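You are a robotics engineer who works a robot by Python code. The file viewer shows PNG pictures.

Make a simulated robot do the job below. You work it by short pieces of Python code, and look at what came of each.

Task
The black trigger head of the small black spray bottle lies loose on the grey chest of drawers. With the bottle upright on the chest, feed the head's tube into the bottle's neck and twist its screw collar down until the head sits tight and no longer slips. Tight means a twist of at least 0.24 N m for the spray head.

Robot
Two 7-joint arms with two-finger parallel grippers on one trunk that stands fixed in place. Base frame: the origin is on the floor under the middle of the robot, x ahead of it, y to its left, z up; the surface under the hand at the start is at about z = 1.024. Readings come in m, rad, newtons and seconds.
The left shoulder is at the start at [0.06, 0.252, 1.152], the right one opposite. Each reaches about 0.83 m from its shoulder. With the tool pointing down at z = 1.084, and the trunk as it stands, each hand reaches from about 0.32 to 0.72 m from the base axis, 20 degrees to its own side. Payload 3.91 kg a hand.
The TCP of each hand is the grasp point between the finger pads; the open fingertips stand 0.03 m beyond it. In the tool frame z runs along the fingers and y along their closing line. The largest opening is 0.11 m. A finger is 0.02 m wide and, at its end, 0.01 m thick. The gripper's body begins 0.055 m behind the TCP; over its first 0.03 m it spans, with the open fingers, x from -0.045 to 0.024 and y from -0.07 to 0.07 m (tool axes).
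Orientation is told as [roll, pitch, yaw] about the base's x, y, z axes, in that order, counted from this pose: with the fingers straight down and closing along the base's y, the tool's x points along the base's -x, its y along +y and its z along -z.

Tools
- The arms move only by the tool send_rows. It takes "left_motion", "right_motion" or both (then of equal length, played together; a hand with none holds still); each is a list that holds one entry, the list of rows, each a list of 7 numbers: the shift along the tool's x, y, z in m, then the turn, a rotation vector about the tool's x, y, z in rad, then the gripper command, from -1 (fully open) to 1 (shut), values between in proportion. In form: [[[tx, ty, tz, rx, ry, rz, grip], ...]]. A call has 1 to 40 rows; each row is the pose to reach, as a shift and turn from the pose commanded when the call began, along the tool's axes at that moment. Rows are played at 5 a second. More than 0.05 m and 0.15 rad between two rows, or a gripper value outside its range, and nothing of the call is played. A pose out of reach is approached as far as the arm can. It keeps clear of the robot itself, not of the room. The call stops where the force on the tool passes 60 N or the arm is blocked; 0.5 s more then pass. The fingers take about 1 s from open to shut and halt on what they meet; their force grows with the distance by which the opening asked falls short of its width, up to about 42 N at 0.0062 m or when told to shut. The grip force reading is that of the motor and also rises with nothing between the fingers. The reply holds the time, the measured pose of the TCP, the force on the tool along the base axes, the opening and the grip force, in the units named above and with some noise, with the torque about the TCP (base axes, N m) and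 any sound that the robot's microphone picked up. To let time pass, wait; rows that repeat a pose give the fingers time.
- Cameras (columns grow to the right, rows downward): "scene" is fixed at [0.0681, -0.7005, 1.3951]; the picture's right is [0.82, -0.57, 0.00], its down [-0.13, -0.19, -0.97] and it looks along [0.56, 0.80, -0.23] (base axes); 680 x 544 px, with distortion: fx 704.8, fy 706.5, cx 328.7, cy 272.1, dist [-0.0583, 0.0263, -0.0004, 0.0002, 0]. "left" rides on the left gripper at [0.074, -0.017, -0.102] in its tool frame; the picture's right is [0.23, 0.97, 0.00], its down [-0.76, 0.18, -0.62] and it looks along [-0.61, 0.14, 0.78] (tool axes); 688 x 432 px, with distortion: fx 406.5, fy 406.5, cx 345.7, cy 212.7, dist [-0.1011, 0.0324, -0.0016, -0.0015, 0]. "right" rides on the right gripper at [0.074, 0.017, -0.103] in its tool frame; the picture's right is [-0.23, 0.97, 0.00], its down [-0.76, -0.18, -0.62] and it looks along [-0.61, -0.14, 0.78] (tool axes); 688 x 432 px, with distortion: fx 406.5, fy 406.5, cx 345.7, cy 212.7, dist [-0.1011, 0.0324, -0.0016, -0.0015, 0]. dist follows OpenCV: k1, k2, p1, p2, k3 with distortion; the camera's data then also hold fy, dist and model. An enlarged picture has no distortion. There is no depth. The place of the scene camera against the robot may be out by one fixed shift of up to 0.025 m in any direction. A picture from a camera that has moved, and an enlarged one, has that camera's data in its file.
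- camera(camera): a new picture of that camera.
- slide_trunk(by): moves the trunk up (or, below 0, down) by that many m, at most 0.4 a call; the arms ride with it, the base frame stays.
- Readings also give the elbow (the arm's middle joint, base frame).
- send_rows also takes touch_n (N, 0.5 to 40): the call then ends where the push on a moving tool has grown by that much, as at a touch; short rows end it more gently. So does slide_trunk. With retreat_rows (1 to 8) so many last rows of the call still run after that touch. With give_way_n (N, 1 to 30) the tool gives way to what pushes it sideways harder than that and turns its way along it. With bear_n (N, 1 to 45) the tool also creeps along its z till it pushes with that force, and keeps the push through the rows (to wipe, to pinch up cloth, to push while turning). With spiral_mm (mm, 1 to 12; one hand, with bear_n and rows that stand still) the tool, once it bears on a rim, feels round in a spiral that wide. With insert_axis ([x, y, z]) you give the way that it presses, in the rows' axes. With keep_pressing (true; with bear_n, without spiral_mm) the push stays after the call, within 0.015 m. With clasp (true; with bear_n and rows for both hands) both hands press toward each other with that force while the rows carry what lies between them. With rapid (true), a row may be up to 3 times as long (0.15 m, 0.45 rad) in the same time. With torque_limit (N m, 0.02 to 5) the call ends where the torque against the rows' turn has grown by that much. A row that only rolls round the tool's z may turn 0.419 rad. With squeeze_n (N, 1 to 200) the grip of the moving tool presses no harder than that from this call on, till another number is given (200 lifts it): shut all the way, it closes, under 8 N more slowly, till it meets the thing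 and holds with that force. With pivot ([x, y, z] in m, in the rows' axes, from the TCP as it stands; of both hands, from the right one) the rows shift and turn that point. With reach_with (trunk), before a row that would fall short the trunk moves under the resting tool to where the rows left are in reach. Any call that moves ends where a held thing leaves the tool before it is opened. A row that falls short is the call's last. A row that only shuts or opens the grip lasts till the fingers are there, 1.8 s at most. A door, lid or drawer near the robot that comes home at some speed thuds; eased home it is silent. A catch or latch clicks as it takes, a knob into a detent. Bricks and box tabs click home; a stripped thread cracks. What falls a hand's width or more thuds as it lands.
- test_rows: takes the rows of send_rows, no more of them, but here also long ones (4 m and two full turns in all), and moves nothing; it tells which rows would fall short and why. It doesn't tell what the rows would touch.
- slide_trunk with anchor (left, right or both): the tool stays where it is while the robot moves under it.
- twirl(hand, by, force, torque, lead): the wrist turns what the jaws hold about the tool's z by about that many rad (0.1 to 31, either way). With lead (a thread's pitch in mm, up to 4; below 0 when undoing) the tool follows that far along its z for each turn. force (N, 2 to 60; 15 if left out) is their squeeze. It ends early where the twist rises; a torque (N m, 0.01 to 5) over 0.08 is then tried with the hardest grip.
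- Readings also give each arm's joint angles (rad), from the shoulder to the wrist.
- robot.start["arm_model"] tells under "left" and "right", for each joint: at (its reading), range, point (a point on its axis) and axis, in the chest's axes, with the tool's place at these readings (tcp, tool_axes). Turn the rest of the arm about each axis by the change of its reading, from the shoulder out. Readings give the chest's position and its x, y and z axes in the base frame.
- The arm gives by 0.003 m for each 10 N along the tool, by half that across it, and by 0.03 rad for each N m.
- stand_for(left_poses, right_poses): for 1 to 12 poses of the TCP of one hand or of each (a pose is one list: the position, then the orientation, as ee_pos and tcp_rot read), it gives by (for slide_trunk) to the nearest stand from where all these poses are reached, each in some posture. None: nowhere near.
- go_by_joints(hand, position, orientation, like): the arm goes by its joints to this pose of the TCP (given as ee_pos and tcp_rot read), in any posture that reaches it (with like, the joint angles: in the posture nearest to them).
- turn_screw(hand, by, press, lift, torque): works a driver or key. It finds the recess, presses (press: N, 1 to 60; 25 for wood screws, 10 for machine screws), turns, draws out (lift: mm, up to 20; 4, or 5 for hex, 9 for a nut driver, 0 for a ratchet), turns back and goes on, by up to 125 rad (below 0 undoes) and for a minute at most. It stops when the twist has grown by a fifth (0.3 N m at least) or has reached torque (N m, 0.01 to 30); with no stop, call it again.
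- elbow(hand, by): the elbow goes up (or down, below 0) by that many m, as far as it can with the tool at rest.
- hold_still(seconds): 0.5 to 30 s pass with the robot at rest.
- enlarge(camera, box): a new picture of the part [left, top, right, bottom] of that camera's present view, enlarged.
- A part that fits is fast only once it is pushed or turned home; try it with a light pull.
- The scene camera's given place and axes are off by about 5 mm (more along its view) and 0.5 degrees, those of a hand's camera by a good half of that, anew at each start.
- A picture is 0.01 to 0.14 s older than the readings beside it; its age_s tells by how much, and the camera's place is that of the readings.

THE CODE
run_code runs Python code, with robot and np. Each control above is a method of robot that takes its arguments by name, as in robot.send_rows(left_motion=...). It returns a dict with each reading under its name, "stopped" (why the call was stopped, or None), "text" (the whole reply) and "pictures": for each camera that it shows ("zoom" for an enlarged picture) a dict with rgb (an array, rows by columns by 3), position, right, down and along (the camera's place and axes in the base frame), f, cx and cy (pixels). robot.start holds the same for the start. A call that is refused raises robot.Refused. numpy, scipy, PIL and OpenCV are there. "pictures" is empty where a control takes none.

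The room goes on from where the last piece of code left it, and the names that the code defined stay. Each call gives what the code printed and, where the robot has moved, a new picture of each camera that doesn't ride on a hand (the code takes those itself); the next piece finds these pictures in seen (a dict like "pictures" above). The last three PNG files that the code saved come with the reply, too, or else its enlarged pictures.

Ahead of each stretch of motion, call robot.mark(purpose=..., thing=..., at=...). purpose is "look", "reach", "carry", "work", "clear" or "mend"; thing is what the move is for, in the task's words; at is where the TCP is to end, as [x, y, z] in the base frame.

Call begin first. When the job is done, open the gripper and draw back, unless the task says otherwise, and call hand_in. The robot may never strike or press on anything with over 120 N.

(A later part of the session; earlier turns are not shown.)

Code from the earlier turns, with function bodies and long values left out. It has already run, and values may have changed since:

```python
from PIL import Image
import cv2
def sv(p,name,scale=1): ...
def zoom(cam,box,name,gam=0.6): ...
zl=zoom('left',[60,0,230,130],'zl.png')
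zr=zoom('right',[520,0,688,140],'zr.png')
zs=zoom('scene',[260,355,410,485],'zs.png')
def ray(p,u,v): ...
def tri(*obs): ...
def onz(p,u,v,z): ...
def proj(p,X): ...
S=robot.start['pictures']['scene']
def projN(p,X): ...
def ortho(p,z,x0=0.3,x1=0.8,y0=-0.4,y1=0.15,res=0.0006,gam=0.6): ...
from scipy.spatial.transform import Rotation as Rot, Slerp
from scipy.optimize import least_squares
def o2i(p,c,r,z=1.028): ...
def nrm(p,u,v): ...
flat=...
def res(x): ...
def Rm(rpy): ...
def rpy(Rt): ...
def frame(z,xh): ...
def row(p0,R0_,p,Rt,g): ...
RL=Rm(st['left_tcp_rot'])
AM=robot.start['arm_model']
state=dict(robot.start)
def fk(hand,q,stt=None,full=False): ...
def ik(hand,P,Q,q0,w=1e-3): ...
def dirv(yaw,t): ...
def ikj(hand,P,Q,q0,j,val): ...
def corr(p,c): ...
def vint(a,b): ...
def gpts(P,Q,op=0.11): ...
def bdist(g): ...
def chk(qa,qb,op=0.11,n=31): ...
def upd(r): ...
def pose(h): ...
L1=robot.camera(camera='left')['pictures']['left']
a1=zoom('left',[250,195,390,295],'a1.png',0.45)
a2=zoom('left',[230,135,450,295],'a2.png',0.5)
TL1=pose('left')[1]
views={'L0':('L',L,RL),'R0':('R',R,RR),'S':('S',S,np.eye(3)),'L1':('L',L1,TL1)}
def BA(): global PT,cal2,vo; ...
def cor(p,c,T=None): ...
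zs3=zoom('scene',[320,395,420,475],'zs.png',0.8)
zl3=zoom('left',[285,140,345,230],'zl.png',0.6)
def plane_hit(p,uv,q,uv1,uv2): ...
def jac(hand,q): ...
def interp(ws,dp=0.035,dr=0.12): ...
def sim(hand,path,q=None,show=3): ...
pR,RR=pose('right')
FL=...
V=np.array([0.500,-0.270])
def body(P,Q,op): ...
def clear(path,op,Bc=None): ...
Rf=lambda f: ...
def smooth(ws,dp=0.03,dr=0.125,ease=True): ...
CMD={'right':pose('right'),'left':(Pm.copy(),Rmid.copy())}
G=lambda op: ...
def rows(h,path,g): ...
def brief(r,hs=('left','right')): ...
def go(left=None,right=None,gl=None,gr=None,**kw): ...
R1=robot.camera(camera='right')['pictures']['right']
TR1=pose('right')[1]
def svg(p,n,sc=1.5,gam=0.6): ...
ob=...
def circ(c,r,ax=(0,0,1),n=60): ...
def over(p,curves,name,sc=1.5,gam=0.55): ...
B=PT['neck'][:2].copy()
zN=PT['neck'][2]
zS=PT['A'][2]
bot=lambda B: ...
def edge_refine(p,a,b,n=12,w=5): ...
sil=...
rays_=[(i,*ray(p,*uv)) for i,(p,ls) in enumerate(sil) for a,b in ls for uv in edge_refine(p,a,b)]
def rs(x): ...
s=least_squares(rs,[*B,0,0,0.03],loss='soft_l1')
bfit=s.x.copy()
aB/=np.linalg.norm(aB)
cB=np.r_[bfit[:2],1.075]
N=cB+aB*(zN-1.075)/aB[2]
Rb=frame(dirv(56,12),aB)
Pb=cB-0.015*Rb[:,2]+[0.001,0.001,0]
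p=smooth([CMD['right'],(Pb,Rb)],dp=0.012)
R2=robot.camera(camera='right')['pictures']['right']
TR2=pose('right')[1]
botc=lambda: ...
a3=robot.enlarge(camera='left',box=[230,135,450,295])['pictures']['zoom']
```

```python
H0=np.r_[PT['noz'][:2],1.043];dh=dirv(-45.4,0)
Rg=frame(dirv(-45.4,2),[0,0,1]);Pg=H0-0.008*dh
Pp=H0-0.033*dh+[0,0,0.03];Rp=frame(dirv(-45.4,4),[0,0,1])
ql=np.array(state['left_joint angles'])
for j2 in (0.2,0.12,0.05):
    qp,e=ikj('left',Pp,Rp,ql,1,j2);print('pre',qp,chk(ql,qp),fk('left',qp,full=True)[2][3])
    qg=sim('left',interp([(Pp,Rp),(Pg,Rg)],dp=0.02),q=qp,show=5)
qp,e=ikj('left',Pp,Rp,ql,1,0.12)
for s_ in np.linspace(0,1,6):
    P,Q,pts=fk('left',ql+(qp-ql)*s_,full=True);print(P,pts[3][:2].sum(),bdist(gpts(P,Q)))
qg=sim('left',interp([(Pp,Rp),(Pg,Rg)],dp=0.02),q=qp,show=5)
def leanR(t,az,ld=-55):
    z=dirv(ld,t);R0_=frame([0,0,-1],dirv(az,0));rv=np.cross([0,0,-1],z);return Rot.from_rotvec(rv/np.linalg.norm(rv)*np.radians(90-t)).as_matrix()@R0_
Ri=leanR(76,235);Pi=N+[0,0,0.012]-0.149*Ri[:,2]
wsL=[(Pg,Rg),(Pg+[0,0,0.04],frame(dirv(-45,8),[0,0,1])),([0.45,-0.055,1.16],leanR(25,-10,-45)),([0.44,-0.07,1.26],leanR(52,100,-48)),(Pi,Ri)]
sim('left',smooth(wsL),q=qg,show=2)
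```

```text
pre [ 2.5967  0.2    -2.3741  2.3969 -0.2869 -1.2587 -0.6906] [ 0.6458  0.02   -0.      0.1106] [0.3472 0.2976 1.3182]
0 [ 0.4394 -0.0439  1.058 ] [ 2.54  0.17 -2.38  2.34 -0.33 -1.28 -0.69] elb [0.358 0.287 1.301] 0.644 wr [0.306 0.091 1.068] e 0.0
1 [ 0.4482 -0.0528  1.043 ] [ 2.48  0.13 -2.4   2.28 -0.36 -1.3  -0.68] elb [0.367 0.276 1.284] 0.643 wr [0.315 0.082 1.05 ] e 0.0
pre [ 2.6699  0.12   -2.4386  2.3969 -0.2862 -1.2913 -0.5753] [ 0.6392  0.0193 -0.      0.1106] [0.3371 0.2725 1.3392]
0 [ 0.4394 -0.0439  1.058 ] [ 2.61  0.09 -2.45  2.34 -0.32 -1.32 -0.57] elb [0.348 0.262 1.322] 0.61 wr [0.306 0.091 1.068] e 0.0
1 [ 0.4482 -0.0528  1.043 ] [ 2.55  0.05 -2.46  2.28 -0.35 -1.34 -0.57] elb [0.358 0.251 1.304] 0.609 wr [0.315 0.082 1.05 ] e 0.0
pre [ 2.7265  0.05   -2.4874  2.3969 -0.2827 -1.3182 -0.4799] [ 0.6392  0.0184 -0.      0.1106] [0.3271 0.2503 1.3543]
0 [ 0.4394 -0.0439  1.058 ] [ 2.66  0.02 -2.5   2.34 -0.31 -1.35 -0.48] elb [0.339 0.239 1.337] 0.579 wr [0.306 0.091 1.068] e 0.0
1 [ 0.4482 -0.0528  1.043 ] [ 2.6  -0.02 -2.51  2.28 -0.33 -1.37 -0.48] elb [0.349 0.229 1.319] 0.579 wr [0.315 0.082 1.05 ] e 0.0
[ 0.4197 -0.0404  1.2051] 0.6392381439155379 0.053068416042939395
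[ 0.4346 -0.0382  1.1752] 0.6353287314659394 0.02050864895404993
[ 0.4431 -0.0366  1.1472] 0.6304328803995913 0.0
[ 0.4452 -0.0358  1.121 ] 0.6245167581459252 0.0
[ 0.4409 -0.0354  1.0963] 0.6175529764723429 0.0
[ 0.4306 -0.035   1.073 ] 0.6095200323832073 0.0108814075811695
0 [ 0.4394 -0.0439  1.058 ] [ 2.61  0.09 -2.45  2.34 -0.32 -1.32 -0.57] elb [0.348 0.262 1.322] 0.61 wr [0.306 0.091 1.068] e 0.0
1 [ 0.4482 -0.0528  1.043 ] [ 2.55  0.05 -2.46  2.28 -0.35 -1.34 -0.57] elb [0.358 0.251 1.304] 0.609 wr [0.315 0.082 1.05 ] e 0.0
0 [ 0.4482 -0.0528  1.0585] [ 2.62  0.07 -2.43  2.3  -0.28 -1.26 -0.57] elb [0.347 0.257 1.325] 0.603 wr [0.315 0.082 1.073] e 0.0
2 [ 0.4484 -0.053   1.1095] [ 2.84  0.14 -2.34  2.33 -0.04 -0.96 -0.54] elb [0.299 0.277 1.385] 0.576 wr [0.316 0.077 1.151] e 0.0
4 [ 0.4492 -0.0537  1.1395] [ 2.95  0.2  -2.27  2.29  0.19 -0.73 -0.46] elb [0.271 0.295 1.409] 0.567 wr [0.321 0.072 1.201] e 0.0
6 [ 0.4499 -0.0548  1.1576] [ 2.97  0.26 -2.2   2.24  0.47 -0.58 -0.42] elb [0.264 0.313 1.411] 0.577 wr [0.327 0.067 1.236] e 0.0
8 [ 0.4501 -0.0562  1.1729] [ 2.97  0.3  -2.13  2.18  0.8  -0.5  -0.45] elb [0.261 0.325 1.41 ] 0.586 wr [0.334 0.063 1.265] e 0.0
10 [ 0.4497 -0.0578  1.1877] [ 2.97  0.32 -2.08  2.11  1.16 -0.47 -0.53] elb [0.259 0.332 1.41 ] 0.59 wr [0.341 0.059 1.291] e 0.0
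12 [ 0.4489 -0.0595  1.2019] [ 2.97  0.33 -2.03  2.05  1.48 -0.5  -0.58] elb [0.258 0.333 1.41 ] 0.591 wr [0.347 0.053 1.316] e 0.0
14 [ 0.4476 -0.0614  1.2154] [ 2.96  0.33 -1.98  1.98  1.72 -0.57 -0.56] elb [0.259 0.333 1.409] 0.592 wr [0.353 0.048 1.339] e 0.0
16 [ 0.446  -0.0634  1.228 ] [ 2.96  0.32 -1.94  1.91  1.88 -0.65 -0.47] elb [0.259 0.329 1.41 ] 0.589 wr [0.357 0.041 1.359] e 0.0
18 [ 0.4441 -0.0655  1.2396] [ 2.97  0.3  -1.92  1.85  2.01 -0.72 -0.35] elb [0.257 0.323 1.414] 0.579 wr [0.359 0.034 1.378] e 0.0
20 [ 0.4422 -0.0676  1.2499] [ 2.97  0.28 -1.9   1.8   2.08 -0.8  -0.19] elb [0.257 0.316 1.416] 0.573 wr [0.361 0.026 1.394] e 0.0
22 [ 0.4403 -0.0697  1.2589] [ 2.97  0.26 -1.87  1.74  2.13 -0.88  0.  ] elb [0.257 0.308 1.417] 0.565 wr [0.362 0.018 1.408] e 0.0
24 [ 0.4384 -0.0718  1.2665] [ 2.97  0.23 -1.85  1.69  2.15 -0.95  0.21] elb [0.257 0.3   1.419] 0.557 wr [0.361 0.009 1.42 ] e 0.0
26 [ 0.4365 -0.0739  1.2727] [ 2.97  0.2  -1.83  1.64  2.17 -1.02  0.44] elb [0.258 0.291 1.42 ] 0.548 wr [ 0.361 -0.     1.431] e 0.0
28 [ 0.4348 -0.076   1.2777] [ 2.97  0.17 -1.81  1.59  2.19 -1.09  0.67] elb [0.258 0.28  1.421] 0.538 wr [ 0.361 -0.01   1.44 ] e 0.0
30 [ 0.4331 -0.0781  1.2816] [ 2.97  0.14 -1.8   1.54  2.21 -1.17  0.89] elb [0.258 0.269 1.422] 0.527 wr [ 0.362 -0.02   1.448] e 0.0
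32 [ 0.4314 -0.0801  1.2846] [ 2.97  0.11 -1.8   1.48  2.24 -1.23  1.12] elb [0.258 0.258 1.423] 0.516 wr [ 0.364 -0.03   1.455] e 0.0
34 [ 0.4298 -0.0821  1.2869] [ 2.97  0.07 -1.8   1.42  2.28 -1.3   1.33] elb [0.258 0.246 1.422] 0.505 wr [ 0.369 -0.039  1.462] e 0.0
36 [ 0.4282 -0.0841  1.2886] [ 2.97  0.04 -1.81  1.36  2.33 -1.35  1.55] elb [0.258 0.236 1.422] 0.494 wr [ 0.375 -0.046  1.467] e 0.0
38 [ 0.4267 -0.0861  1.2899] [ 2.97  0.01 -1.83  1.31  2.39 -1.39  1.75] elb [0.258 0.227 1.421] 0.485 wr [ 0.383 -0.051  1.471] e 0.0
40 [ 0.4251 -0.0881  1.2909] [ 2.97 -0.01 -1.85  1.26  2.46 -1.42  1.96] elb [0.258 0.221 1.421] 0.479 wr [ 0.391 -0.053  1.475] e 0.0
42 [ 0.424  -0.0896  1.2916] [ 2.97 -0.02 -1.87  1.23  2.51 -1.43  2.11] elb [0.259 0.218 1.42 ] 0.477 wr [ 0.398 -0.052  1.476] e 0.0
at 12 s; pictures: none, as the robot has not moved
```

```python
p=interp([CMD['left'],([0.427,-0.043,1.199],frame(dirv(-40,14),[0,0,1]))],dp=0.0026)
q1=sim('left',p,show=9)
qp,e=ikj('left',Pp,Rp,ql,1,0.115);c=chk(q1,qp,op=0.034);print(qp,c)
assert c[0]<0.65 and c[2]<-0.012
robot.mark(purpose='reach',thing='black trigger head',at=Pg.tolist())
r=go(left=p,gl=G(0.034))
assert state['left_opening']<0.038 and not r['stopped']
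r=upd(robot.go_by_joints(hand='left',position=Pp.tolist(),orientation=rpy(Rp).tolist(),like=qp.tolist()));brief(r);CMD['left']=(Pp.copy(),Rp.copy())
L2=robot.camera(camera='left')['pictures']['left'];TL2=pose('left')[1];svg(L2,'l.png')
b1=zoom('left',[240,100,440,260],'b1.png',0.5)
```

```text
0 [ 0.4217 -0.0408  1.2035] [ 2.84  0.41 -1.94  2.37  0.56 -0.92 -1.16] elb [0.283 0.359 1.378] 0.642 wr [0.281 0.077 1.252] e 0.0
3 [ 0.427 -0.043  1.199] [ 2.81  0.4  -1.94  2.36  0.51 -0.94 -1.15] elb [0.289 0.357 1.373] 0.646 wr [0.286 0.076 1.245] e 0.0
[ 2.6742  0.115  -2.4423  2.3969 -0.286  -1.2932 -0.5683] [ 0.646   0.0168 -0.013   0.0839]
t 13.6 stopped None
left ee_pos=[0.4267, -0.0428, 1.2009] tcp_rot=[-0.005, 1.325, 2.442] ft_force=[0.8, 0.1, 0.4] ft_torque=[0.01, 0.03, 0.01] opening=0.0342 finger_force=0.1 joint angles=[2.709, 0.435, -1.841, 2.354, 0.559, -0.99, -1.274] elbow=[0.3036, 0.3663, 1.3441]
right ee_pos=[0.438, -0.1343, 1.0796] tcp_rot=[0.14, 1.358, -2.023] ft_force=[-0.2, -0.6, 3.5] ft_torque=[0.07, 0.02, -0.03] opening=0.0583 finger_force=25.8 joint angles=[-0.393, 2.066, 0.597, 2.436, -0.794, -0.314, -0.742] elbow=[0.2059, -0.5362, 1.2498]
left joints allow a turn about the tool's z of [1.92, -5.236]
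chest position [0.0435, -0.0004, 1.1607]
t 15.4 stopped None
left ee_pos=[0.4301, -0.0342, 1.0723] tcp_rot=[-0.019, 1.503, 2.329] ft_force=[-0.3, -0.4, -0.4] ft_torque=[-0.02, 0.0, 0.0] opening=0.0342 finger_force=0.1 joint angles=[2.635, 0.164, -2.407, 2.396, -0.291, -1.274, -0.635] elbow=[0.3423, 0.2881, 1.3296]
right ee_pos=[0.438, -0.1342, 1.0796] tcp_rot=[0.14, 1.358, -2.023] ft_force=[0.7, 0.9, 3.9] ft_torque=[0.11, 0.01, -0.01] opening=0.0583 finger_force=24.8 joint angles=[-0.398, 2.068, 0.599, 2.436, -0.798, -0.316, -0.742] elbow=[0.2066, -0.537, 1.2521]
chest position [0.0414, 0.0002, 1.1602]
at 15 s; pictures: scene, l.png, b1.png
```

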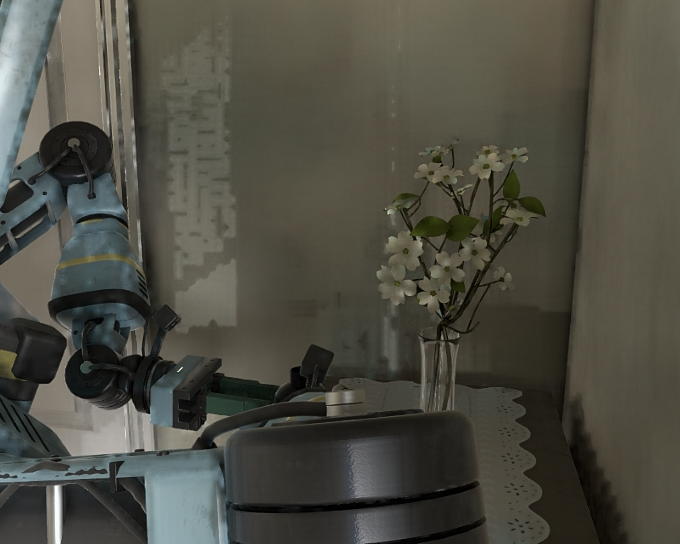

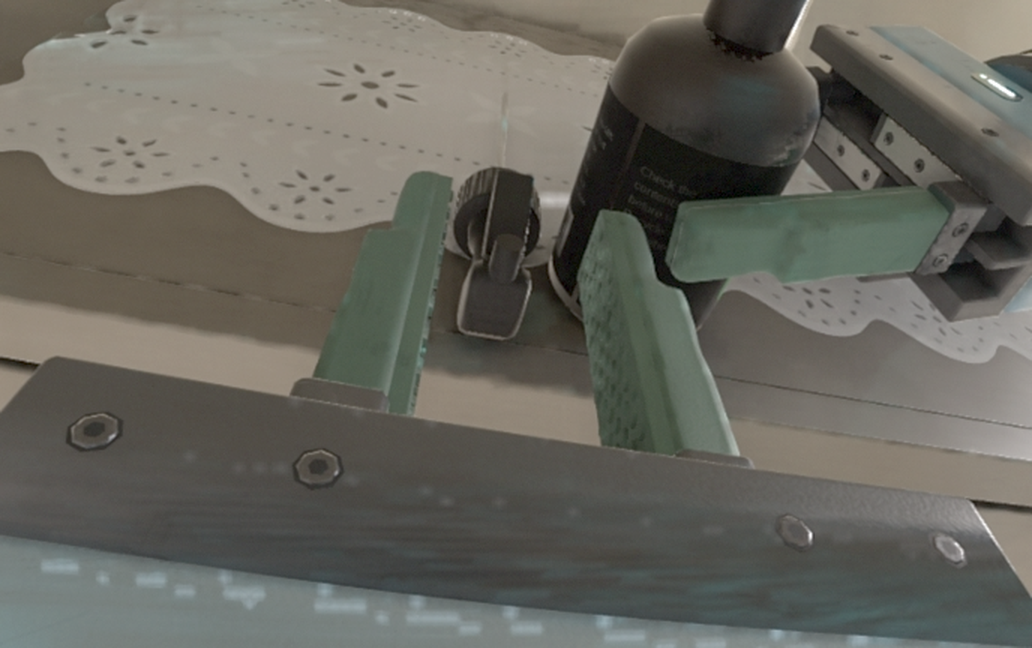

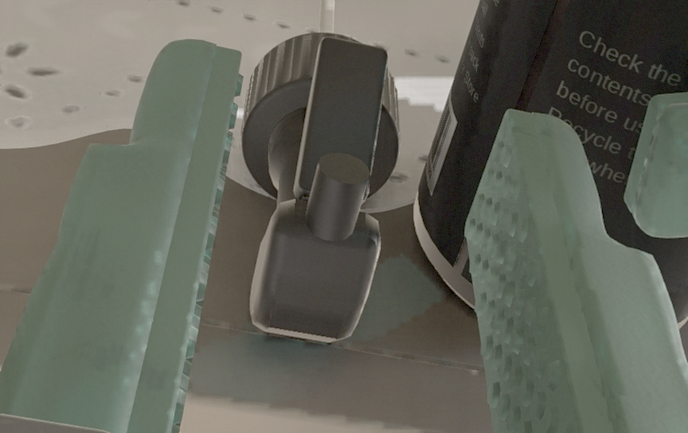

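```python
views['L2']=('L',L2,TL2);views['R2']=('R',R2,TR2)
b2=zoom('left',[180,20,380,150],'b2.png',0.9)
ob+=[('noz','L2',nrm(b1,342,168)),('Bf','L2',nrm(L2,370/1.5,85/1.5)),('f2','L2',nrm(L2,315/1.5,189/1.5)),('f1','L2',nrm(L2,129/1.5,152/1.5)),('Bf','R2',nrm(R2,936/1.5,123/1.5)),('tip','R2',nrm(R2,926/1.5,205/1.5)),('f1','R2',nrm(R2,660/1.5,52/1.5))]
BA()
b1c=cor(b1,'L',TL2);L2c=cor(L2,'L',TL2);pl,Rl=pose('left')
def intool(p,uv,ax,val,h='left'):
    P,Q=pose(h);o,d=ray(p,*uv);o=Q.T@(o-P);d=Q.T@d;return o+d*(val-o[ax])/d[ax]
for uv in [(93,430),(317,467),(795,531),(948,548)]: print(intool(L2c,np.array(uv)/1.5,0,0.024),intool(L2,np.array(uv)/1.5,0,0.024))
for uv in [(241,52),(507,109)]: print('tip',intool(b1c,uv,0,0.01),intool(b1,uv,0,0.01))
print('tip low',intool(b1c,(466,222),0,-0.01))
a1c=cor(a1,'L',TL1)
print('collar top centre',tri((b1c,320,143),(a1c,244,241)))
for uv in [(250,315),(352,332),(265,238),(381,245)]: print(uv,[onz(b1c,*uv,z) for z in (1.028,1.05)])
zs3c=cor(zs3,'S');zl3c=cor(zl3,'L',TL1)
TB=[plane_hit(zs3c,uv,zl3c,(381,52),(292,394)) for uv in [(72,244),(262,264),(543,259)]];print(TB)
```

```text
21.26536467764631 {'L': array([-0.0011,  0.0001,  0.0031, -0.0005,  0.0019, -0.0019]), 'R': array([ 0.0012, -0.0015,  0.0021,  0.0038,  0.0001,  0.0033]), 'S': array([-0.0069, -0.0187,  0.0125, -0.0013, -0.0006, -0.0024])}
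A [ 0.5217 -0.2247  1.0261]
Bf [ 0.6169 -0.1308  1.026 ]
b1 [ 0.5927 -0.2969  1.0262]
b2 [ 0.5445 -0.3445  1.0262]
f1 [ 0.5941 -0.0121  1.0263]
f2 [ 0.5461 -0.0588  1.0262]
f4 [ 0.4037 -0.1997  1.0261]
neck [ 0.4442 -0.1191  1.1344]
noz [ 0.4542 -0.0586  1.0641]
tip [ 0.5535 -0.1593  1.0449]
[ 0.024  -0.0451 -0.0634] [ 0.024  -0.046  -0.0658]
[ 0.024  -0.0244 -0.0634] [ 0.024  -0.0248 -0.0659]
[ 0.024   0.0258 -0.0635] [ 0.024   0.0264 -0.066 ]
[ 0.024   0.0463 -0.0636] [ 0.024   0.0472 -0.0661]
tip [ 0.01   -0.017   0.0309] [ 0.01   -0.0173  0.0293]
tip [0.01   0.0188 0.0308] [0.01   0.0189 0.0291]
tip low [-0.01    0.0193  0.033 ]
collar top centre (array([ 0.4809, -0.0863,  1.0415]), [0.0007, 0.0007])
(250, 315) [array([ 0.4631, -0.0563,  1.028 ]), array([ 0.4476, -0.0385,  1.05  ])]
(352, 332) [array([ 0.4509, -0.0687,  1.028 ]), array([ 0.4376, -0.0487,  1.05  ])]
(265, 238) [array([ 0.477 , -0.0718,  1.028 ]), array([ 0.4591, -0.0512,  1.05  ])]
(381, 245) [array([ 0.4646, -0.09  ,  1.028 ]), array([ 0.4489, -0.0662,  1.05  ])]
[array([ 0.4964, -0.1027,  1.0413]), array([ 0.5197, -0.1259,  1.0403]), array([ 0.5536, -0.1596,  1.0453])]
at 15 s; pictures: b2.png
```

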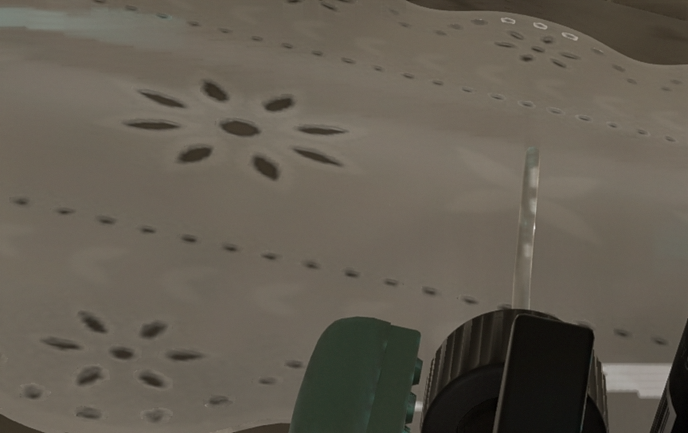

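```python
dh=dirv(-45.8,0);H0=np.array([0.4545,-0.0585,1.0425])
Rg=frame(dirv(-45.8,1.5),[0,0,1]);Pg=H0-0.012*dh
ql=np.array(state['left_joint angles'])
qg,e=ikj('left',Pg,Rg,ql,2,-2.55);print(qg,fk('left',qg,full=True)[2][3])
for s_ in np.linspace(0,1,5):
    P,Q,pts=fk('left',ql+(qg-ql)*s_,full=True);print(Rg.T@(P+0.03*Q[:,2]-H0),pts[3][:2].sum())
robot.mark(purpose='reach',thing='black trigger head',at=Pg.tolist())
r=upd(robot.go_by_joints(hand='left',position=Pg.tolist(),orientation=rpy(Rg).tolist(),like=qg.tolist()));brief(r);CMD['left']=(Pg.copy(),Rg.copy())
def err(h):
    P,Q=pose(h);print('err',Q.T@(P-CMD[h][0]),Rot.from_matrix(CMD[h][1].T@Q).as_rotvec())
err('left')
L3=robot.camera(camera='left')['pictures']['left'];TL3=pose('left')[1];PL3=pose('left')[0];svg(L3,'l.png')
c1=zoom('left',[240,20,440,220],'b1.png',0.5)
```

```text
[ 2.6404 -0.0595 -2.55    2.2861 -0.3376 -1.3994 -0.4135] [0.3421 0.2158 1.3263]
[ 0.0274  0.0001 -0.0048] 0.6285606985044112
[ 0.0193 -0.0006  0.0013] 0.6120389515550104
[ 0.012  -0.0009  0.0071] 0.5947103001624883
[ 0.0054 -0.0007  0.0127] 0.5766287047535944
[-0.0003 -0.      0.018 ] 0.5578495964109762
t 16.4 stopped None
left ee_pos=[0.4468, -0.0501, 1.0431] tcp_rot=[-0.081, 1.543, 2.263] ft_force=[-0.3, 0.4, -0.2] ft_torque=[0.01, 0.05, -0.03] opening=0.0342 finger_force=0.0 joint angles=[2.599, -0.002, -2.51, 2.286, -0.349, -1.377, -0.49] elbow=[0.351, 0.2383, 1.3145]
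right ee_pos=[0.4379, -0.1342, 1.0796] tcp_rot=[0.143, 1.359, -2.023] ft_force=[0.4, -0.9, 4.3] ft_torque=[0.13, 0.03, -0.05] opening=0.0583 finger_force=25.2 joint angles=[-0.398, 2.068, 0.597, 2.436, -0.796, -0.316, -0.742] elbow=[0.2066, -0.537, 1.2521]
chest position [0.0414, 0.0003, 1.16]
err [ 0.0006 -0.0003  0.0006] [ 0.0018 -0.0015  0.0022]
at 16 s; pictures: scene, l.png, b1.png
```

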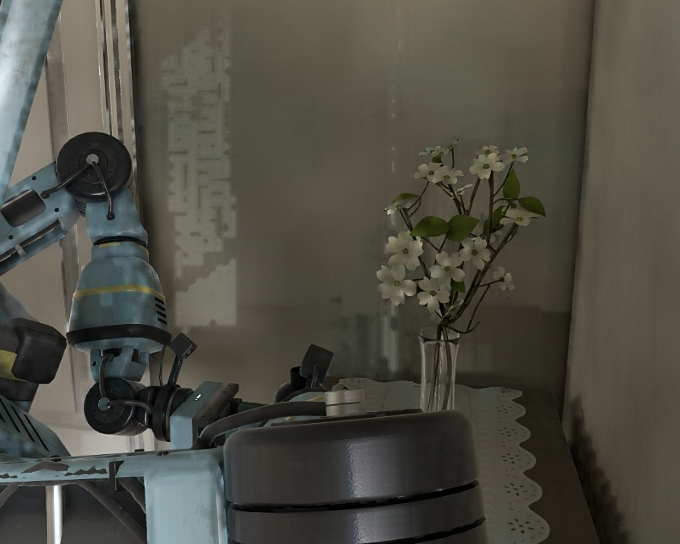

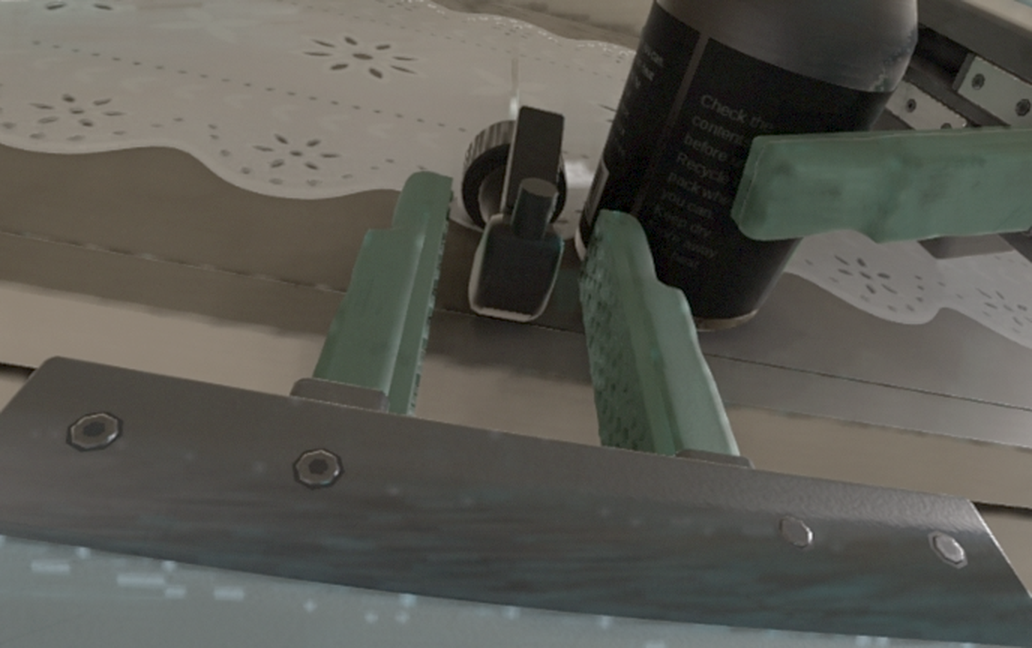

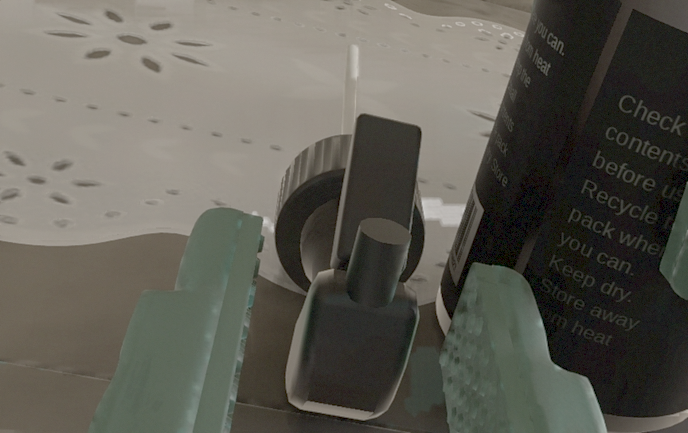

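```python
r=go(left=[CMD['left']],gl=1,squeeze_n=25);err('left')
c2=zoom('left',[240,20,440,220],'b1.png',0.5);PL4,TL4=pose('left')
```

```text
t 17.4 stopped None
left ee_pos=[0.4464, -0.05, 1.043] tcp_rot=[-0.078, 1.544, 2.266] ft_force=[0.7, -0.4, 0.7] ft_torque=[0.01, 0.03, 0.04] opening=0.0162 finger_force=18.1 joint angles=[2.597, -0.002, -2.51, 2.288, -0.349, -1.377, -0.492] elbow=[0.351, 0.2383, 1.3145]
right ee_pos=[0.4379, -0.1342, 1.0796] tcp_rot=[0.139, 1.36, -2.023] ft_force=[-0.1, -0.6, 3.9] ft_torque=[0.11, 0.02, 0.02] opening=0.0583 finger_force=25.3 joint angles=[-0.398, 2.068, 0.599, 2.436, -0.798, -0.314, -0.742] elbow=[0.2069, -0.5373, 1.2508]
left joints allow a turn about the tool's z of [2.618, -6.283]
chest position [0.0414, 0.0002, 1.16]
err [ 0.0005 -0.0001  0.0002] [ 0.0018 -0.0005  0.002 ]
at 17 s; pictures: scene, b1.png
```

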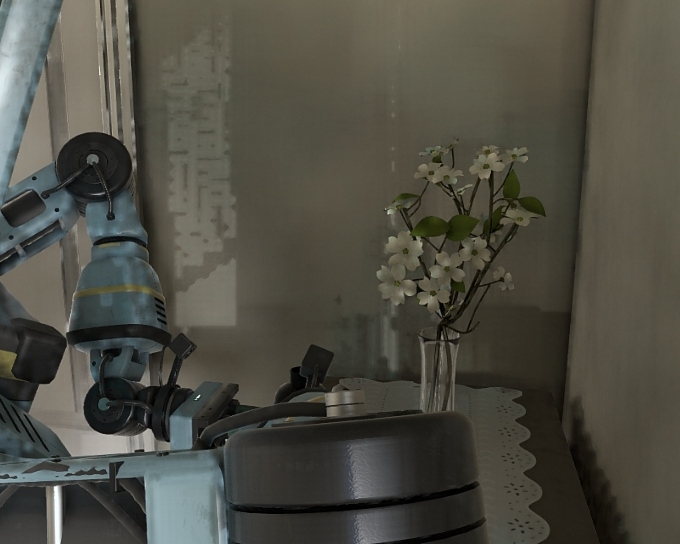

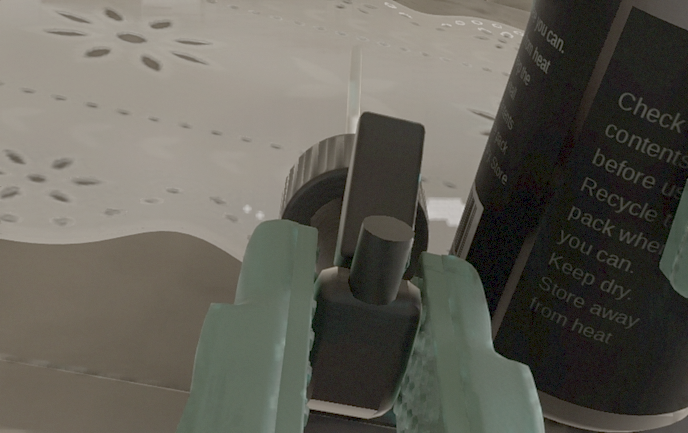

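```python
HP=np.array([[0.006,0,0.153],[0.003,0,0.13],[0,0,0.105],[0,0,0.08]]+[[.0145*np.cos(a),.0145*np.sin(a),z] for a in np.arange(8)*np.pi/4 for z in (.05,.065)]+[[.024,0,.012],[.024,0,.05],[-.019,0,.012]])
FL2=np.r_[FL,[ray(cor(S,'S'),392,210)[0]+t*ray(cor(S,'S'),392,210)[1] for t in (0.62,0.65,0.68,0.71)],[ray(cor(S,'S'),428,172)[0]+t*ray(cor(S,'S'),428,172)[1] for t in (0.62,0.65,0.68,0.71)]]
gR=body(*pose('right'),0.058)
def clearL(PQ):
    P,Q=PQ;g=np.r_[body(P,Q,0.016),P+HP@Q.T]
    f=np.linalg.norm(g[:,None]-FL2[None],axis=2).min()-0.022
    v=np.hypot(np.maximum(np.linalg.norm(g[:,:2]-V,axis=1)-0.027,0),np.maximum(g[:,2]-1.25,0)).min()
    on=g[g[:,0]-g[:,1]>0.485]
    return 'flow %.3f vase %.3f bottle %.3f top %.3f right %.3f'%(f,v,bdist(g),on[:,2].min()-1.026,np.linalg.norm(g[:,None]-gR[None],axis=2).min())
def jpath(qa,qb,n=11):
    for s_ in np.linspace(0,1,n):
        P,Q,pts=fk('left',qa+(qb-qa)*s_,full=True);print(P,'tip',(P+Q@HP[0]).round(3),'elb %.3f'%pts[3][:2].sum(),clearL((P,Q)))
N=PT['neck'].copy()
q1=sim('left',[(Pg+[0,0,0.028],Rg)])
Ri=leanR(78,235);Pi=N+[0,0,0.014]-Ri@HP[0]
qi,e=ikj('left',Pi,Ri,np.array([2.8,0,-1.8,1.23,2.5,-1.43,2.1]),0,2.72);print(Pi,qi)
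jpath(q1,qi,16)
print(robot.stand_for(left_poses=[list(Pi)+list(rpy(Ri))])['text'])
```

```text
0 [ 0.4461 -0.0499  1.0705] [ 2.68  0.03 -2.48  2.31 -0.31 -1.32 -0.48] elb [0.336 0.245 1.34 ] 0.58 wr [0.314 0.086 1.075] e 0.0
[ 0.4294 -0.0882  1.2976] [ 2.72   -0.0246 -1.4812  1.1447  2.1436 -1.6951  2.2544]
[ 0.4461 -0.0499  1.0705] tip [ 0.553 -0.16   1.072] elb 0.580 flow 0.215 vase 0.095 bottle 0.007 top 0.025 right 0.021
[ 0.4795 -0.0522  1.0934] tip [ 0.602 -0.144  1.102] elb 0.576 flow 0.195 vase 0.135 bottle 0.022 top 0.049 right 0.033
[ 0.5079 -0.0512  1.1164] tip [ 0.643 -0.122  1.129] elb 0.572 flow 0.176 vase 0.158 bottle 0.004 top 0.048 right 0.022
[ 0.5312 -0.0476  1.1383] tip [ 0.676 -0.097  1.151] elb 0.568 flow 0.149 vase 0.146 bottle 0.013 top 0.028 right 0.047
[ 0.5491 -0.0421  1.158 ] tip [ 0.7   -0.07   1.167] elb 0.564 flow 0.121 vase 0.142 bottle 0.029 top 0.046 right 0.052
[ 0.5617 -0.036   1.1748] tip [ 0.715 -0.043  1.175] elb 0.560 flow 0.096 vase 0.152 bottle 0.029 top 0.071 right 0.044
[ 0.5689 -0.0303  1.1884] tip [ 0.721 -0.019  1.176] elb 0.556 flow 0.096 vase 0.161 bottle 0.010 top 0.096 right 0.054
[ 0.5708 -0.0261  1.199 ] tip [ 0.719 -0.001  1.17 ] elb 0.552 flow 0.103 vase 0.140 bottle 0.032 top 0.110 right 0.064
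[ 0.5677 -0.0244  1.2071] tip [0.708 0.011 1.158] elb 0.548 flow 0.091 vase 0.122 bottle 0.041 top 0.130 right 0.069
[ 0.5596 -0.0259  1.2139] tip [0.69  0.013 1.144] elb 0.545 flow 0.059 vase 0.112 bottle 0.056 top 0.118 right 0.083
[ 0.547  -0.0309  1.2204] tip [0.664 0.007 1.129] elb 0.541 flow 0.034 vase 0.117 bottle 0.054 top 0.103 right 0.092
[ 0.53   -0.0392  1.2282] tip [ 0.631 -0.008  1.117] elb 0.537 flow 0.037 vase 0.121 bottle 0.076 top 0.091 right 0.072
[ 0.5091 -0.0503  1.2387] tip [ 0.592 -0.031  1.111] elb 0.534 flow 0.046 vase 0.115 bottle 0.088 top 0.085 right 0.073
[ 0.4849 -0.0631  1.2531] tip [ 0.547 -0.058  1.113] elb 0.531 flow 0.035 vase 0.121 bottle 0.071 top 0.087 right 0.097
[ 0.4581 -0.0763  1.2725] tip [ 0.497 -0.089  1.125] elb 0.527 flow 0.045 vase 0.138 bottle 0.033 top 0.099 right 0.057
[ 0.4294 -0.0882  1.2976] tip [ 0.444 -0.119  1.148] elb 0.524 flow 0.067 vase 0.134 bottle 0.011 top 0.122 right 0.067
by: 0.0
at 17 s; pictures: scene
```

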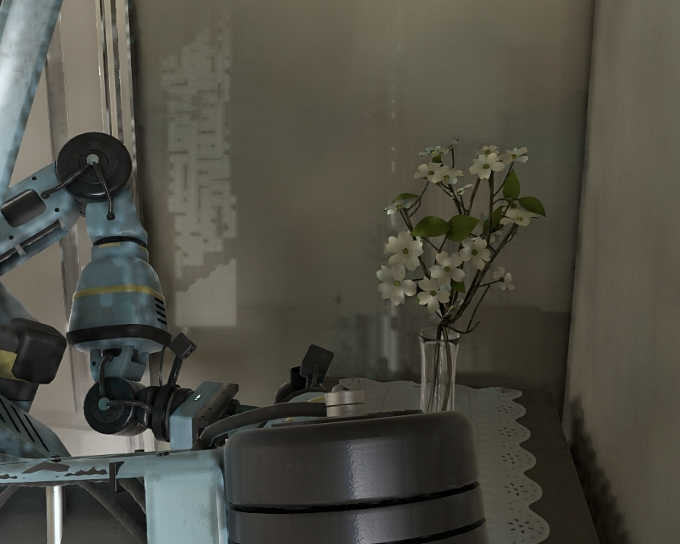

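```python
ql=np.array(state['left_joint angles'])
Pu=np.array([0.475,-0.072,1.20]);Ru=frame(dirv(-45,28),[0,0,1])
qu,e=ikj('left',Pu,Ru,np.array([2.8,0.3,-2,2.1,0.7,-0.6,-1.2]),0,2.82);print(qu);jpath(ql,qu,13)
import copy
AM0=copy.deepcopy(AM);AM=copy.deepcopy(AM0);AM['left']['range'][0][1]=2.68
wsL=[(Pu,Ru),([0.462,-0.072,1.262],leanR(52,70,-46)),(Pi,Ri)]
pthL=smooth(wsL,dr=0.135);print(len(pthL));sim('left',pthL,q=qu,show=3)
for PQ in pthL[::3]: print((PQ[0]+PQ[1]@HP[0]).round(3),clearL(PQ))
AM=copy.deepcopy(AM0)
```

```text
[ 2.82    0.3343 -1.9561  2.041   1.0369 -0.5997 -1.6567]
[ 0.4451 -0.0501  1.0415] tip [ 0.552 -0.16   1.043] elb 0.584 flow 0.242 vase 0.095 bottle 0.007 top -0.004 right 0.028
[ 0.4618 -0.0478  1.0478] tip [ 0.576 -0.15   1.043] elb 0.589 flow 0.237 vase 0.116 bottle 0.019 top 0.002 right 0.031
[ 0.476  -0.0453  1.0548] tip [ 0.596 -0.139  1.043] elb 0.594 flow 0.219 vase 0.135 bottle 0.029 top 0.007 right 0.037
[ 0.4876 -0.0428  1.0626] tip [ 0.612 -0.13   1.043] elb 0.598 flow 0.202 vase 0.153 bottle 0.033 top 0.012 right 0.024
[ 0.4963 -0.041   1.0711] tip [ 0.623 -0.122  1.044] elb 0.603 flow 0.185 vase 0.161 bottle 0.025 top 0.017 right 0.019
[ 0.5024 -0.0402  1.0807] tip [ 0.63  -0.117  1.045] elb 0.606 flow 0.169 vase 0.165 bottle 0.019 top 0.019 right 0.025
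[ 0.5057 -0.0406  1.0914] tip [ 0.633 -0.114  1.048] elb 0.610 flow 0.154 vase 0.167 bottle 0.014 top 0.022 right 0.033
[ 0.5063 -0.0426  1.1037] tip [ 0.631 -0.115  1.053] elb 0.613 flow 0.140 vase 0.165 bottle 0.011 top 0.027 right 0.031
[ 0.5045 -0.046   1.1178] tip [ 0.626 -0.12   1.061] elb 0.617 flow 0.127 vase 0.161 bottle 0.017 top 0.035 right 0.029
[ 0.5003 -0.051   1.1342] tip [ 0.617 -0.128  1.072] elb 0.619 flow 0.117 vase 0.153 bottle 0.032 top 0.046 right 0.040
[ 0.4939 -0.0572  1.1531] tip [ 0.605 -0.14   1.088] elb 0.622 flow 0.110 vase 0.140 bottle 0.028 top 0.062 right 0.060
[ 0.4854 -0.0644  1.175 ] tip [ 0.59  -0.154  1.108] elb 0.624 flow 0.108 vase 0.120 bottle 0.030 top 0.082 right 0.064
[ 0.475 -0.072  1.2  ] tip [ 0.573 -0.17   1.133] elb 0.626 flow 0.109 vase 0.097 bottle 0.040 top 0.107 right 0.079
38
0 [ 0.4746 -0.0719  1.2023] [ 2.68  0.37 -1.8   2.03  1.08 -0.75 -1.73] elb [0.315 0.346 1.345] 0.662 wr [0.355 0.044 1.293] e 0.0
3 [ 0.4725 -0.0715  1.2158] [ 2.68  0.34 -1.72  1.97  1.27 -0.88 -1.49] elb [0.316 0.337 1.348] 0.653 wr [0.352 0.031 1.321] e 0.0
6 [ 0.4702 -0.0712  1.229 ] [ 2.68  0.32 -1.66  1.88  1.47 -0.98 -1.26] elb [0.317 0.328 1.351] 0.644 wr [0.358 0.022 1.351] e 0.0
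9 [ 0.4677 -0.0711  1.2414] [ 2.68  0.29 -1.61  1.78  1.64 -1.06 -1.02] elb [0.317 0.32  1.353] 0.637 wr [0.368 0.017 1.377] e 0.0
12 [ 0.4649 -0.0714  1.2528] [ 2.68  0.28 -1.58  1.7   1.76 -1.11 -0.73] elb [0.317 0.314 1.354] 0.632 wr [0.377 0.015 1.398] e 0.0
15 [ 0.4618 -0.0721  1.2626] [ 2.68  0.26 -1.55  1.65  1.83 -1.17 -0.39] elb [0.318 0.309 1.356] 0.626 wr [0.381 0.012 1.413] e 0.0
18 [ 0.4582 -0.0733  1.2709] [ 2.68  0.23 -1.52  1.61  1.84 -1.24 -0.02] elb [0.318 0.3   1.357] 0.618 wr [0.379 0.005 1.425] e 0.0
21 [ 0.4541 -0.075   1.2776] [ 2.68  0.19 -1.49  1.56  1.83 -1.34  0.38] elb [0.319 0.286 1.359] 0.605 wr [ 0.374 -0.008  1.436] e 0.0
24 [ 0.4498 -0.077   1.283 ] [ 2.68  0.14 -1.45  1.49  1.84 -1.46  0.76] elb [0.319 0.268 1.361] 0.587 wr [ 0.372 -0.024  1.448] e 0.0
27 [ 0.4451 -0.0794  1.2875] [ 2.68  0.07 -1.43  1.4   1.86 -1.57  1.13] elb [0.319 0.247 1.362] 0.566 wr [ 0.375 -0.041  1.46 ] e 0.0
30 [ 0.4403 -0.082   1.2911] [ 2.68  0.02 -1.41  1.29  1.91 -1.67  1.49] elb [0.318 0.228 1.361] 0.546 wr [ 0.383 -0.054  1.47 ] e 0.0
33 [ 0.4353 -0.0848  1.2943] [ 2.68 -0.02 -1.41  1.2   1.98 -1.73  1.85] elb [0.317 0.215 1.361] 0.532 wr [ 0.394 -0.06   1.478] e 0.0
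36 [ 0.4303 -0.0877  1.2971] [ 2.68 -0.03 -1.41  1.15  2.07 -1.74  2.21] elb [0.317 0.212 1.36 ] 0.529 wr [ 0.405 -0.057  1.483] e 0.0
37 [ 0.4294 -0.0882  1.2976] [ 2.68 -0.03 -1.42  1.14  2.08 -1.73  2.28] elb [0.317 0.213 1.36 ] 0.53 wr [ 0.407 -0.056  1.483] e 0.0
[ 0.573 -0.167  1.134] flow 0.108 vase 0.099 bottle 0.041 top 0.108 right 0.081
[ 0.573 -0.154  1.136] flow 0.102 vase 0.110 bottle 0.046 top 0.110 right 0.076
[ 0.565 -0.144  1.134] flow 0.086 vase 0.115 bottle 0.050 top 0.108 right 0.088
[ 0.553 -0.139  1.134] flow 0.088 vase 0.115 bottle 0.054 top 0.108 right 0.082
[ 0.54  -0.136  1.136] flow 0.078 vase 0.113 bottle 0.055 top 0.110 right 0.073
[ 0.529 -0.134  1.14 ] flow 0.081 vase 0.112 bottle 0.052 top 0.114 right 0.070
[ 0.522 -0.131  1.144] flow 0.085 vase 0.114 bottle 0.049 top 0.118 right 0.069
[ 0.517 -0.125  1.147] flow 0.083 vase 0.119 bottle 0.046 top 0.121 right 0.069
[ 0.509 -0.117  1.147] flow 0.084 vase 0.127 bottle 0.038 top 0.121 right 0.068
[ 0.497 -0.109  1.146] flow 0.072 vase 0.134 bottle 0.027 top 0.120 right 0.066
[ 0.481 -0.106  1.145] flow 0.065 vase 0.139 bottle 0.014 top 0.119 right 0.064
[ 0.463 -0.108  1.145] flow 0.071 vase 0.139 bottle 0.008 top 0.119 right 0.066
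[ 0.447 -0.117  1.148] flow 0.068 vase 0.135 bottle 0.011 top 0.122 right 0.067
at 17 s; pictures: none, as the robot has not moved
```

```python
Pu=np.array([0.455,-0.058,1.18]);Ru=frame(dirv(-45,6),[0,0,1])
qu,e=ikj('left',Pu,Ru,np.array([2.8,0.3,-2,2.1,0.3,-0.9,-1.0]),0,2.88);print(qu);jpath(ql,qu,9)
qu2,e=ikj('left',Pu,Ru,qu,0,2.81);print(qu2,fk('left',qu2,full=True)[2][3])
Ri=leanR(76,235);Pi=N+[0.008,0.004,0.022]-Ri@HP[0]
qi,e=ikj('left',Pi,Ri,np.array([2.8,0,-1.8,1.23,2.5,-1.43,2.1]),0,2.70);print(Pi,qi)
jpath(qu,qi,16)
print(robot.stand_for(left_poses=[list(Pi)+list(rpy(Ri))])['text'])
```

```text
[ 2.88    0.2654 -2.2146  2.2911  0.0216 -0.8988 -0.7068]
[ 0.4451 -0.0501  1.0415] tip [ 0.552 -0.16   1.043] elb 0.584 flow 0.242 vase 0.095 bottle 0.007 top -0.004 right 0.028
[ 0.4518 -0.0508  1.0563] tip [ 0.561 -0.159  1.056] elb 0.588 flow 0.228 vase 0.100 bottle 0.010 top 0.011 right 0.026
[ 0.4571 -0.0515  1.0719] tip [ 0.567 -0.158  1.07 ] elb 0.592 flow 0.213 vase 0.104 bottle 0.012 top 0.026 right 0.023
[ 0.4609 -0.0523  1.0882] tip [ 0.572 -0.158  1.084] elb 0.595 flow 0.198 vase 0.106 bottle 0.014 top 0.042 right 0.024
[ 0.4631 -0.0532  1.1053] tip [ 0.575 -0.158  1.099] elb 0.597 flow 0.183 vase 0.107 bottle 0.015 top 0.059 right 0.028
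[ 0.4637 -0.0543  1.1231] tip [ 0.575 -0.159  1.116] elb 0.599 flow 0.167 vase 0.107 bottle 0.015 top 0.077 right 0.037
[ 0.4626 -0.0554  1.1415] tip [ 0.573 -0.161  1.133] elb 0.600 flow 0.151 vase 0.105 bottle 0.013 top 0.095 right 0.049
[ 0.4597 -0.0567  1.1605] tip [ 0.569 -0.163  1.151] elb 0.601 flow 0.135 vase 0.100 bottle 0.015 top 0.114 right 0.062
[ 0.455 -0.058  1.18 ] tip [ 0.563 -0.166  1.17 ] elb 0.601 flow 0.119 vase 0.095 bottle 0.030 top 0.133 right 0.076
[ 2.81    0.3125 -2.1501  2.2911  0.0588 -0.9023 -0.8185] [0.2978 0.3307 1.3722]
[ 0.4345 -0.0799  1.3043] [ 2.7     0.0074 -1.4394  1.1667  2.1009 -1.6955  2.2594]
[ 0.455 -0.058  1.18 ] tip [ 0.563 -0.166  1.17 ] elb 0.601 flow 0.119 vase 0.095 bottle 0.030 top 0.133 right 0.076
[ 0.4803 -0.0593  1.2018] tip [ 0.601 -0.153  1.197] elb 0.598 flow 0.103 vase 0.128 bottle 0.055 top 0.157 right 0.079
[ 0.502  -0.0583  1.2216] tip [ 0.634 -0.136  1.218] elb 0.594 flow 0.097 vase 0.146 bottle 0.065 top 0.161 right 0.083
[ 0.52   -0.0555  1.2387] tip [ 0.66  -0.117  1.234] elb 0.590 flow 0.095 vase 0.151 bottle 0.071 top 0.133 right 0.112
[ 0.5341 -0.0516  1.2526] tip [ 0.68  -0.097  1.242] elb 0.586 flow 0.076 vase 0.158 bottle 0.063 top 0.150 right 0.110
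[ 0.5442 -0.0474  1.2632] tip [ 0.693 -0.078  1.244] elb 0.582 flow 0.083 vase 0.167 bottle 0.067 top 0.172 right 0.118
[ 0.5503 -0.0436  1.2705] tip [ 0.699 -0.061  1.239] elb 0.578 flow 0.085 vase 0.153 bottle 0.088 top 0.183 right 0.105
[ 0.5522 -0.0409  1.2748] tip [ 0.698 -0.049  1.228] elb 0.573 flow 0.074 vase 0.136 bottle 0.098 top 0.195 right 0.114
[ 0.55   -0.0399  1.2767] tip [ 0.689 -0.041  1.213] elb 0.569 flow 0.050 vase 0.128 bottle 0.104 top 0.187 right 0.126
[ 0.5436 -0.041   1.2772] tip [ 0.674 -0.039  1.196] elb 0.565 flow 0.039 vase 0.134 bottle 0.111 top 0.170 right 0.128
[ 0.5332 -0.0442  1.277 ] tip [ 0.651 -0.042  1.179] elb 0.561 flow 0.044 vase 0.141 bottle 0.116 top 0.153 right 0.116
[ 0.519  -0.0495  1.2775] tip [ 0.621 -0.051  1.163] elb 0.556 flow 0.056 vase 0.137 bottle 0.124 top 0.137 right 0.104
[ 0.5014 -0.0565  1.2796] tip [ 0.586 -0.064  1.152] elb 0.552 flow 0.052 vase 0.141 bottle 0.106 top 0.126 right 0.118
[ 0.481  -0.0644  1.2842] tip [ 0.545 -0.08   1.146] elb 0.548 flow 0.056 vase 0.150 bottle 0.080 top 0.120 right 0.097
[ 0.4584 -0.0726  1.2923] tip [ 0.5   -0.098  1.147] elb 0.544 flow 0.066 vase 0.145 bottle 0.033 top 0.121 right 0.071
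[ 0.4345 -0.0799  1.3043] tip [ 0.452 -0.115  1.156] elb 0.539 flow 0.077 vase 0.135 bottle 0.019 top 0.130 right 0.075
by: 0.0
at 17 s; pictures: scene
```

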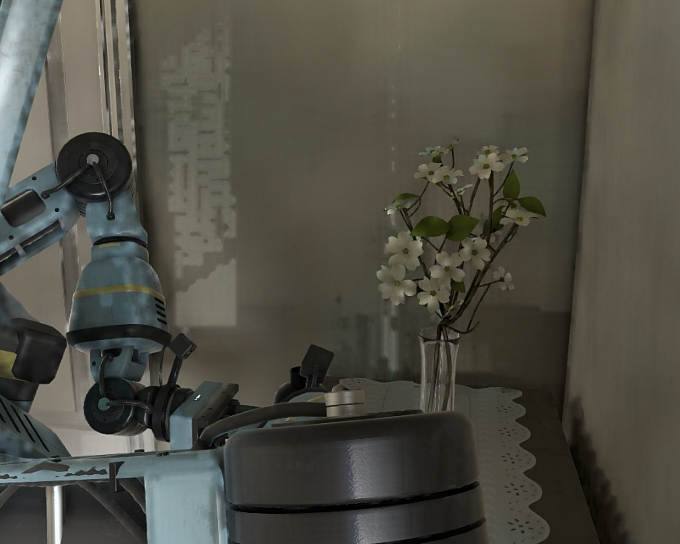

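```python
robot.mark(purpose='carry',thing='black trigger head',at=Pi.tolist())
r=upd(robot.go_by_joints(hand='left',position=Pu.tolist(),orientation=rpy(Ru).tolist(),like=qu.tolist()));brief(r);CMD['left']=(Pu.copy(),Ru.copy());err('left')
PL5,TL5=pose('left')
c3=zoom('left',[240,20,440,220],'b1.png',0.6)
uv=proj(cor(S,'S'),PL5+0.075*TL5[:,2]);print(uv)
s5=zoom('scene',[int(uv[0]-85),int(uv[1]-68),int(uv[0]+85),int(uv[1]+68)],'s5.png',0.6)
s6=zoom('scene',[int(uv[0]-85),int(uv[1]-45),int(uv[0]+15),int(uv[1]+35)],'s6.png',0.5)
```

```text
t 19.0 stopped None
left ee_pos=[0.4543, -0.0576, 1.1804] tcp_rot=[0.009, 1.462, 2.364] ft_force=[-0.1, -0.7, 0.2] ft_torque=[0.01, 0.02, 0.02] opening=0.0161 finger_force=24.4 joint angles=[2.847, 0.29, -2.182, 2.293, 0.044, -0.897, -0.763] elbow=[0.2897, 0.3267, 1.3829]
right ee_pos=[0.4379, -0.1342, 1.0796] tcp_rot=[0.137, 1.36, -2.025] ft_force=[-1.1, 0.2, 4.0] ft_torque=[0.08, 0.04, -0.01] opening=0.0583 finger_force=25.1 joint angles=[-0.396, 2.068, 0.599, 2.436, -0.796, -0.314, -0.742] elbow=[0.2069, -0.5373, 1.2508]
chest position [0.0414, 0.0002, 1.1599]
err [ 0.0003  0.0002 -0.0008] [-0.0012 -0.0041 -0.0009]
[342.4313 323.232 ]
at 19 s; pictures: scene, b1.png, s5.png, s6.png
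```

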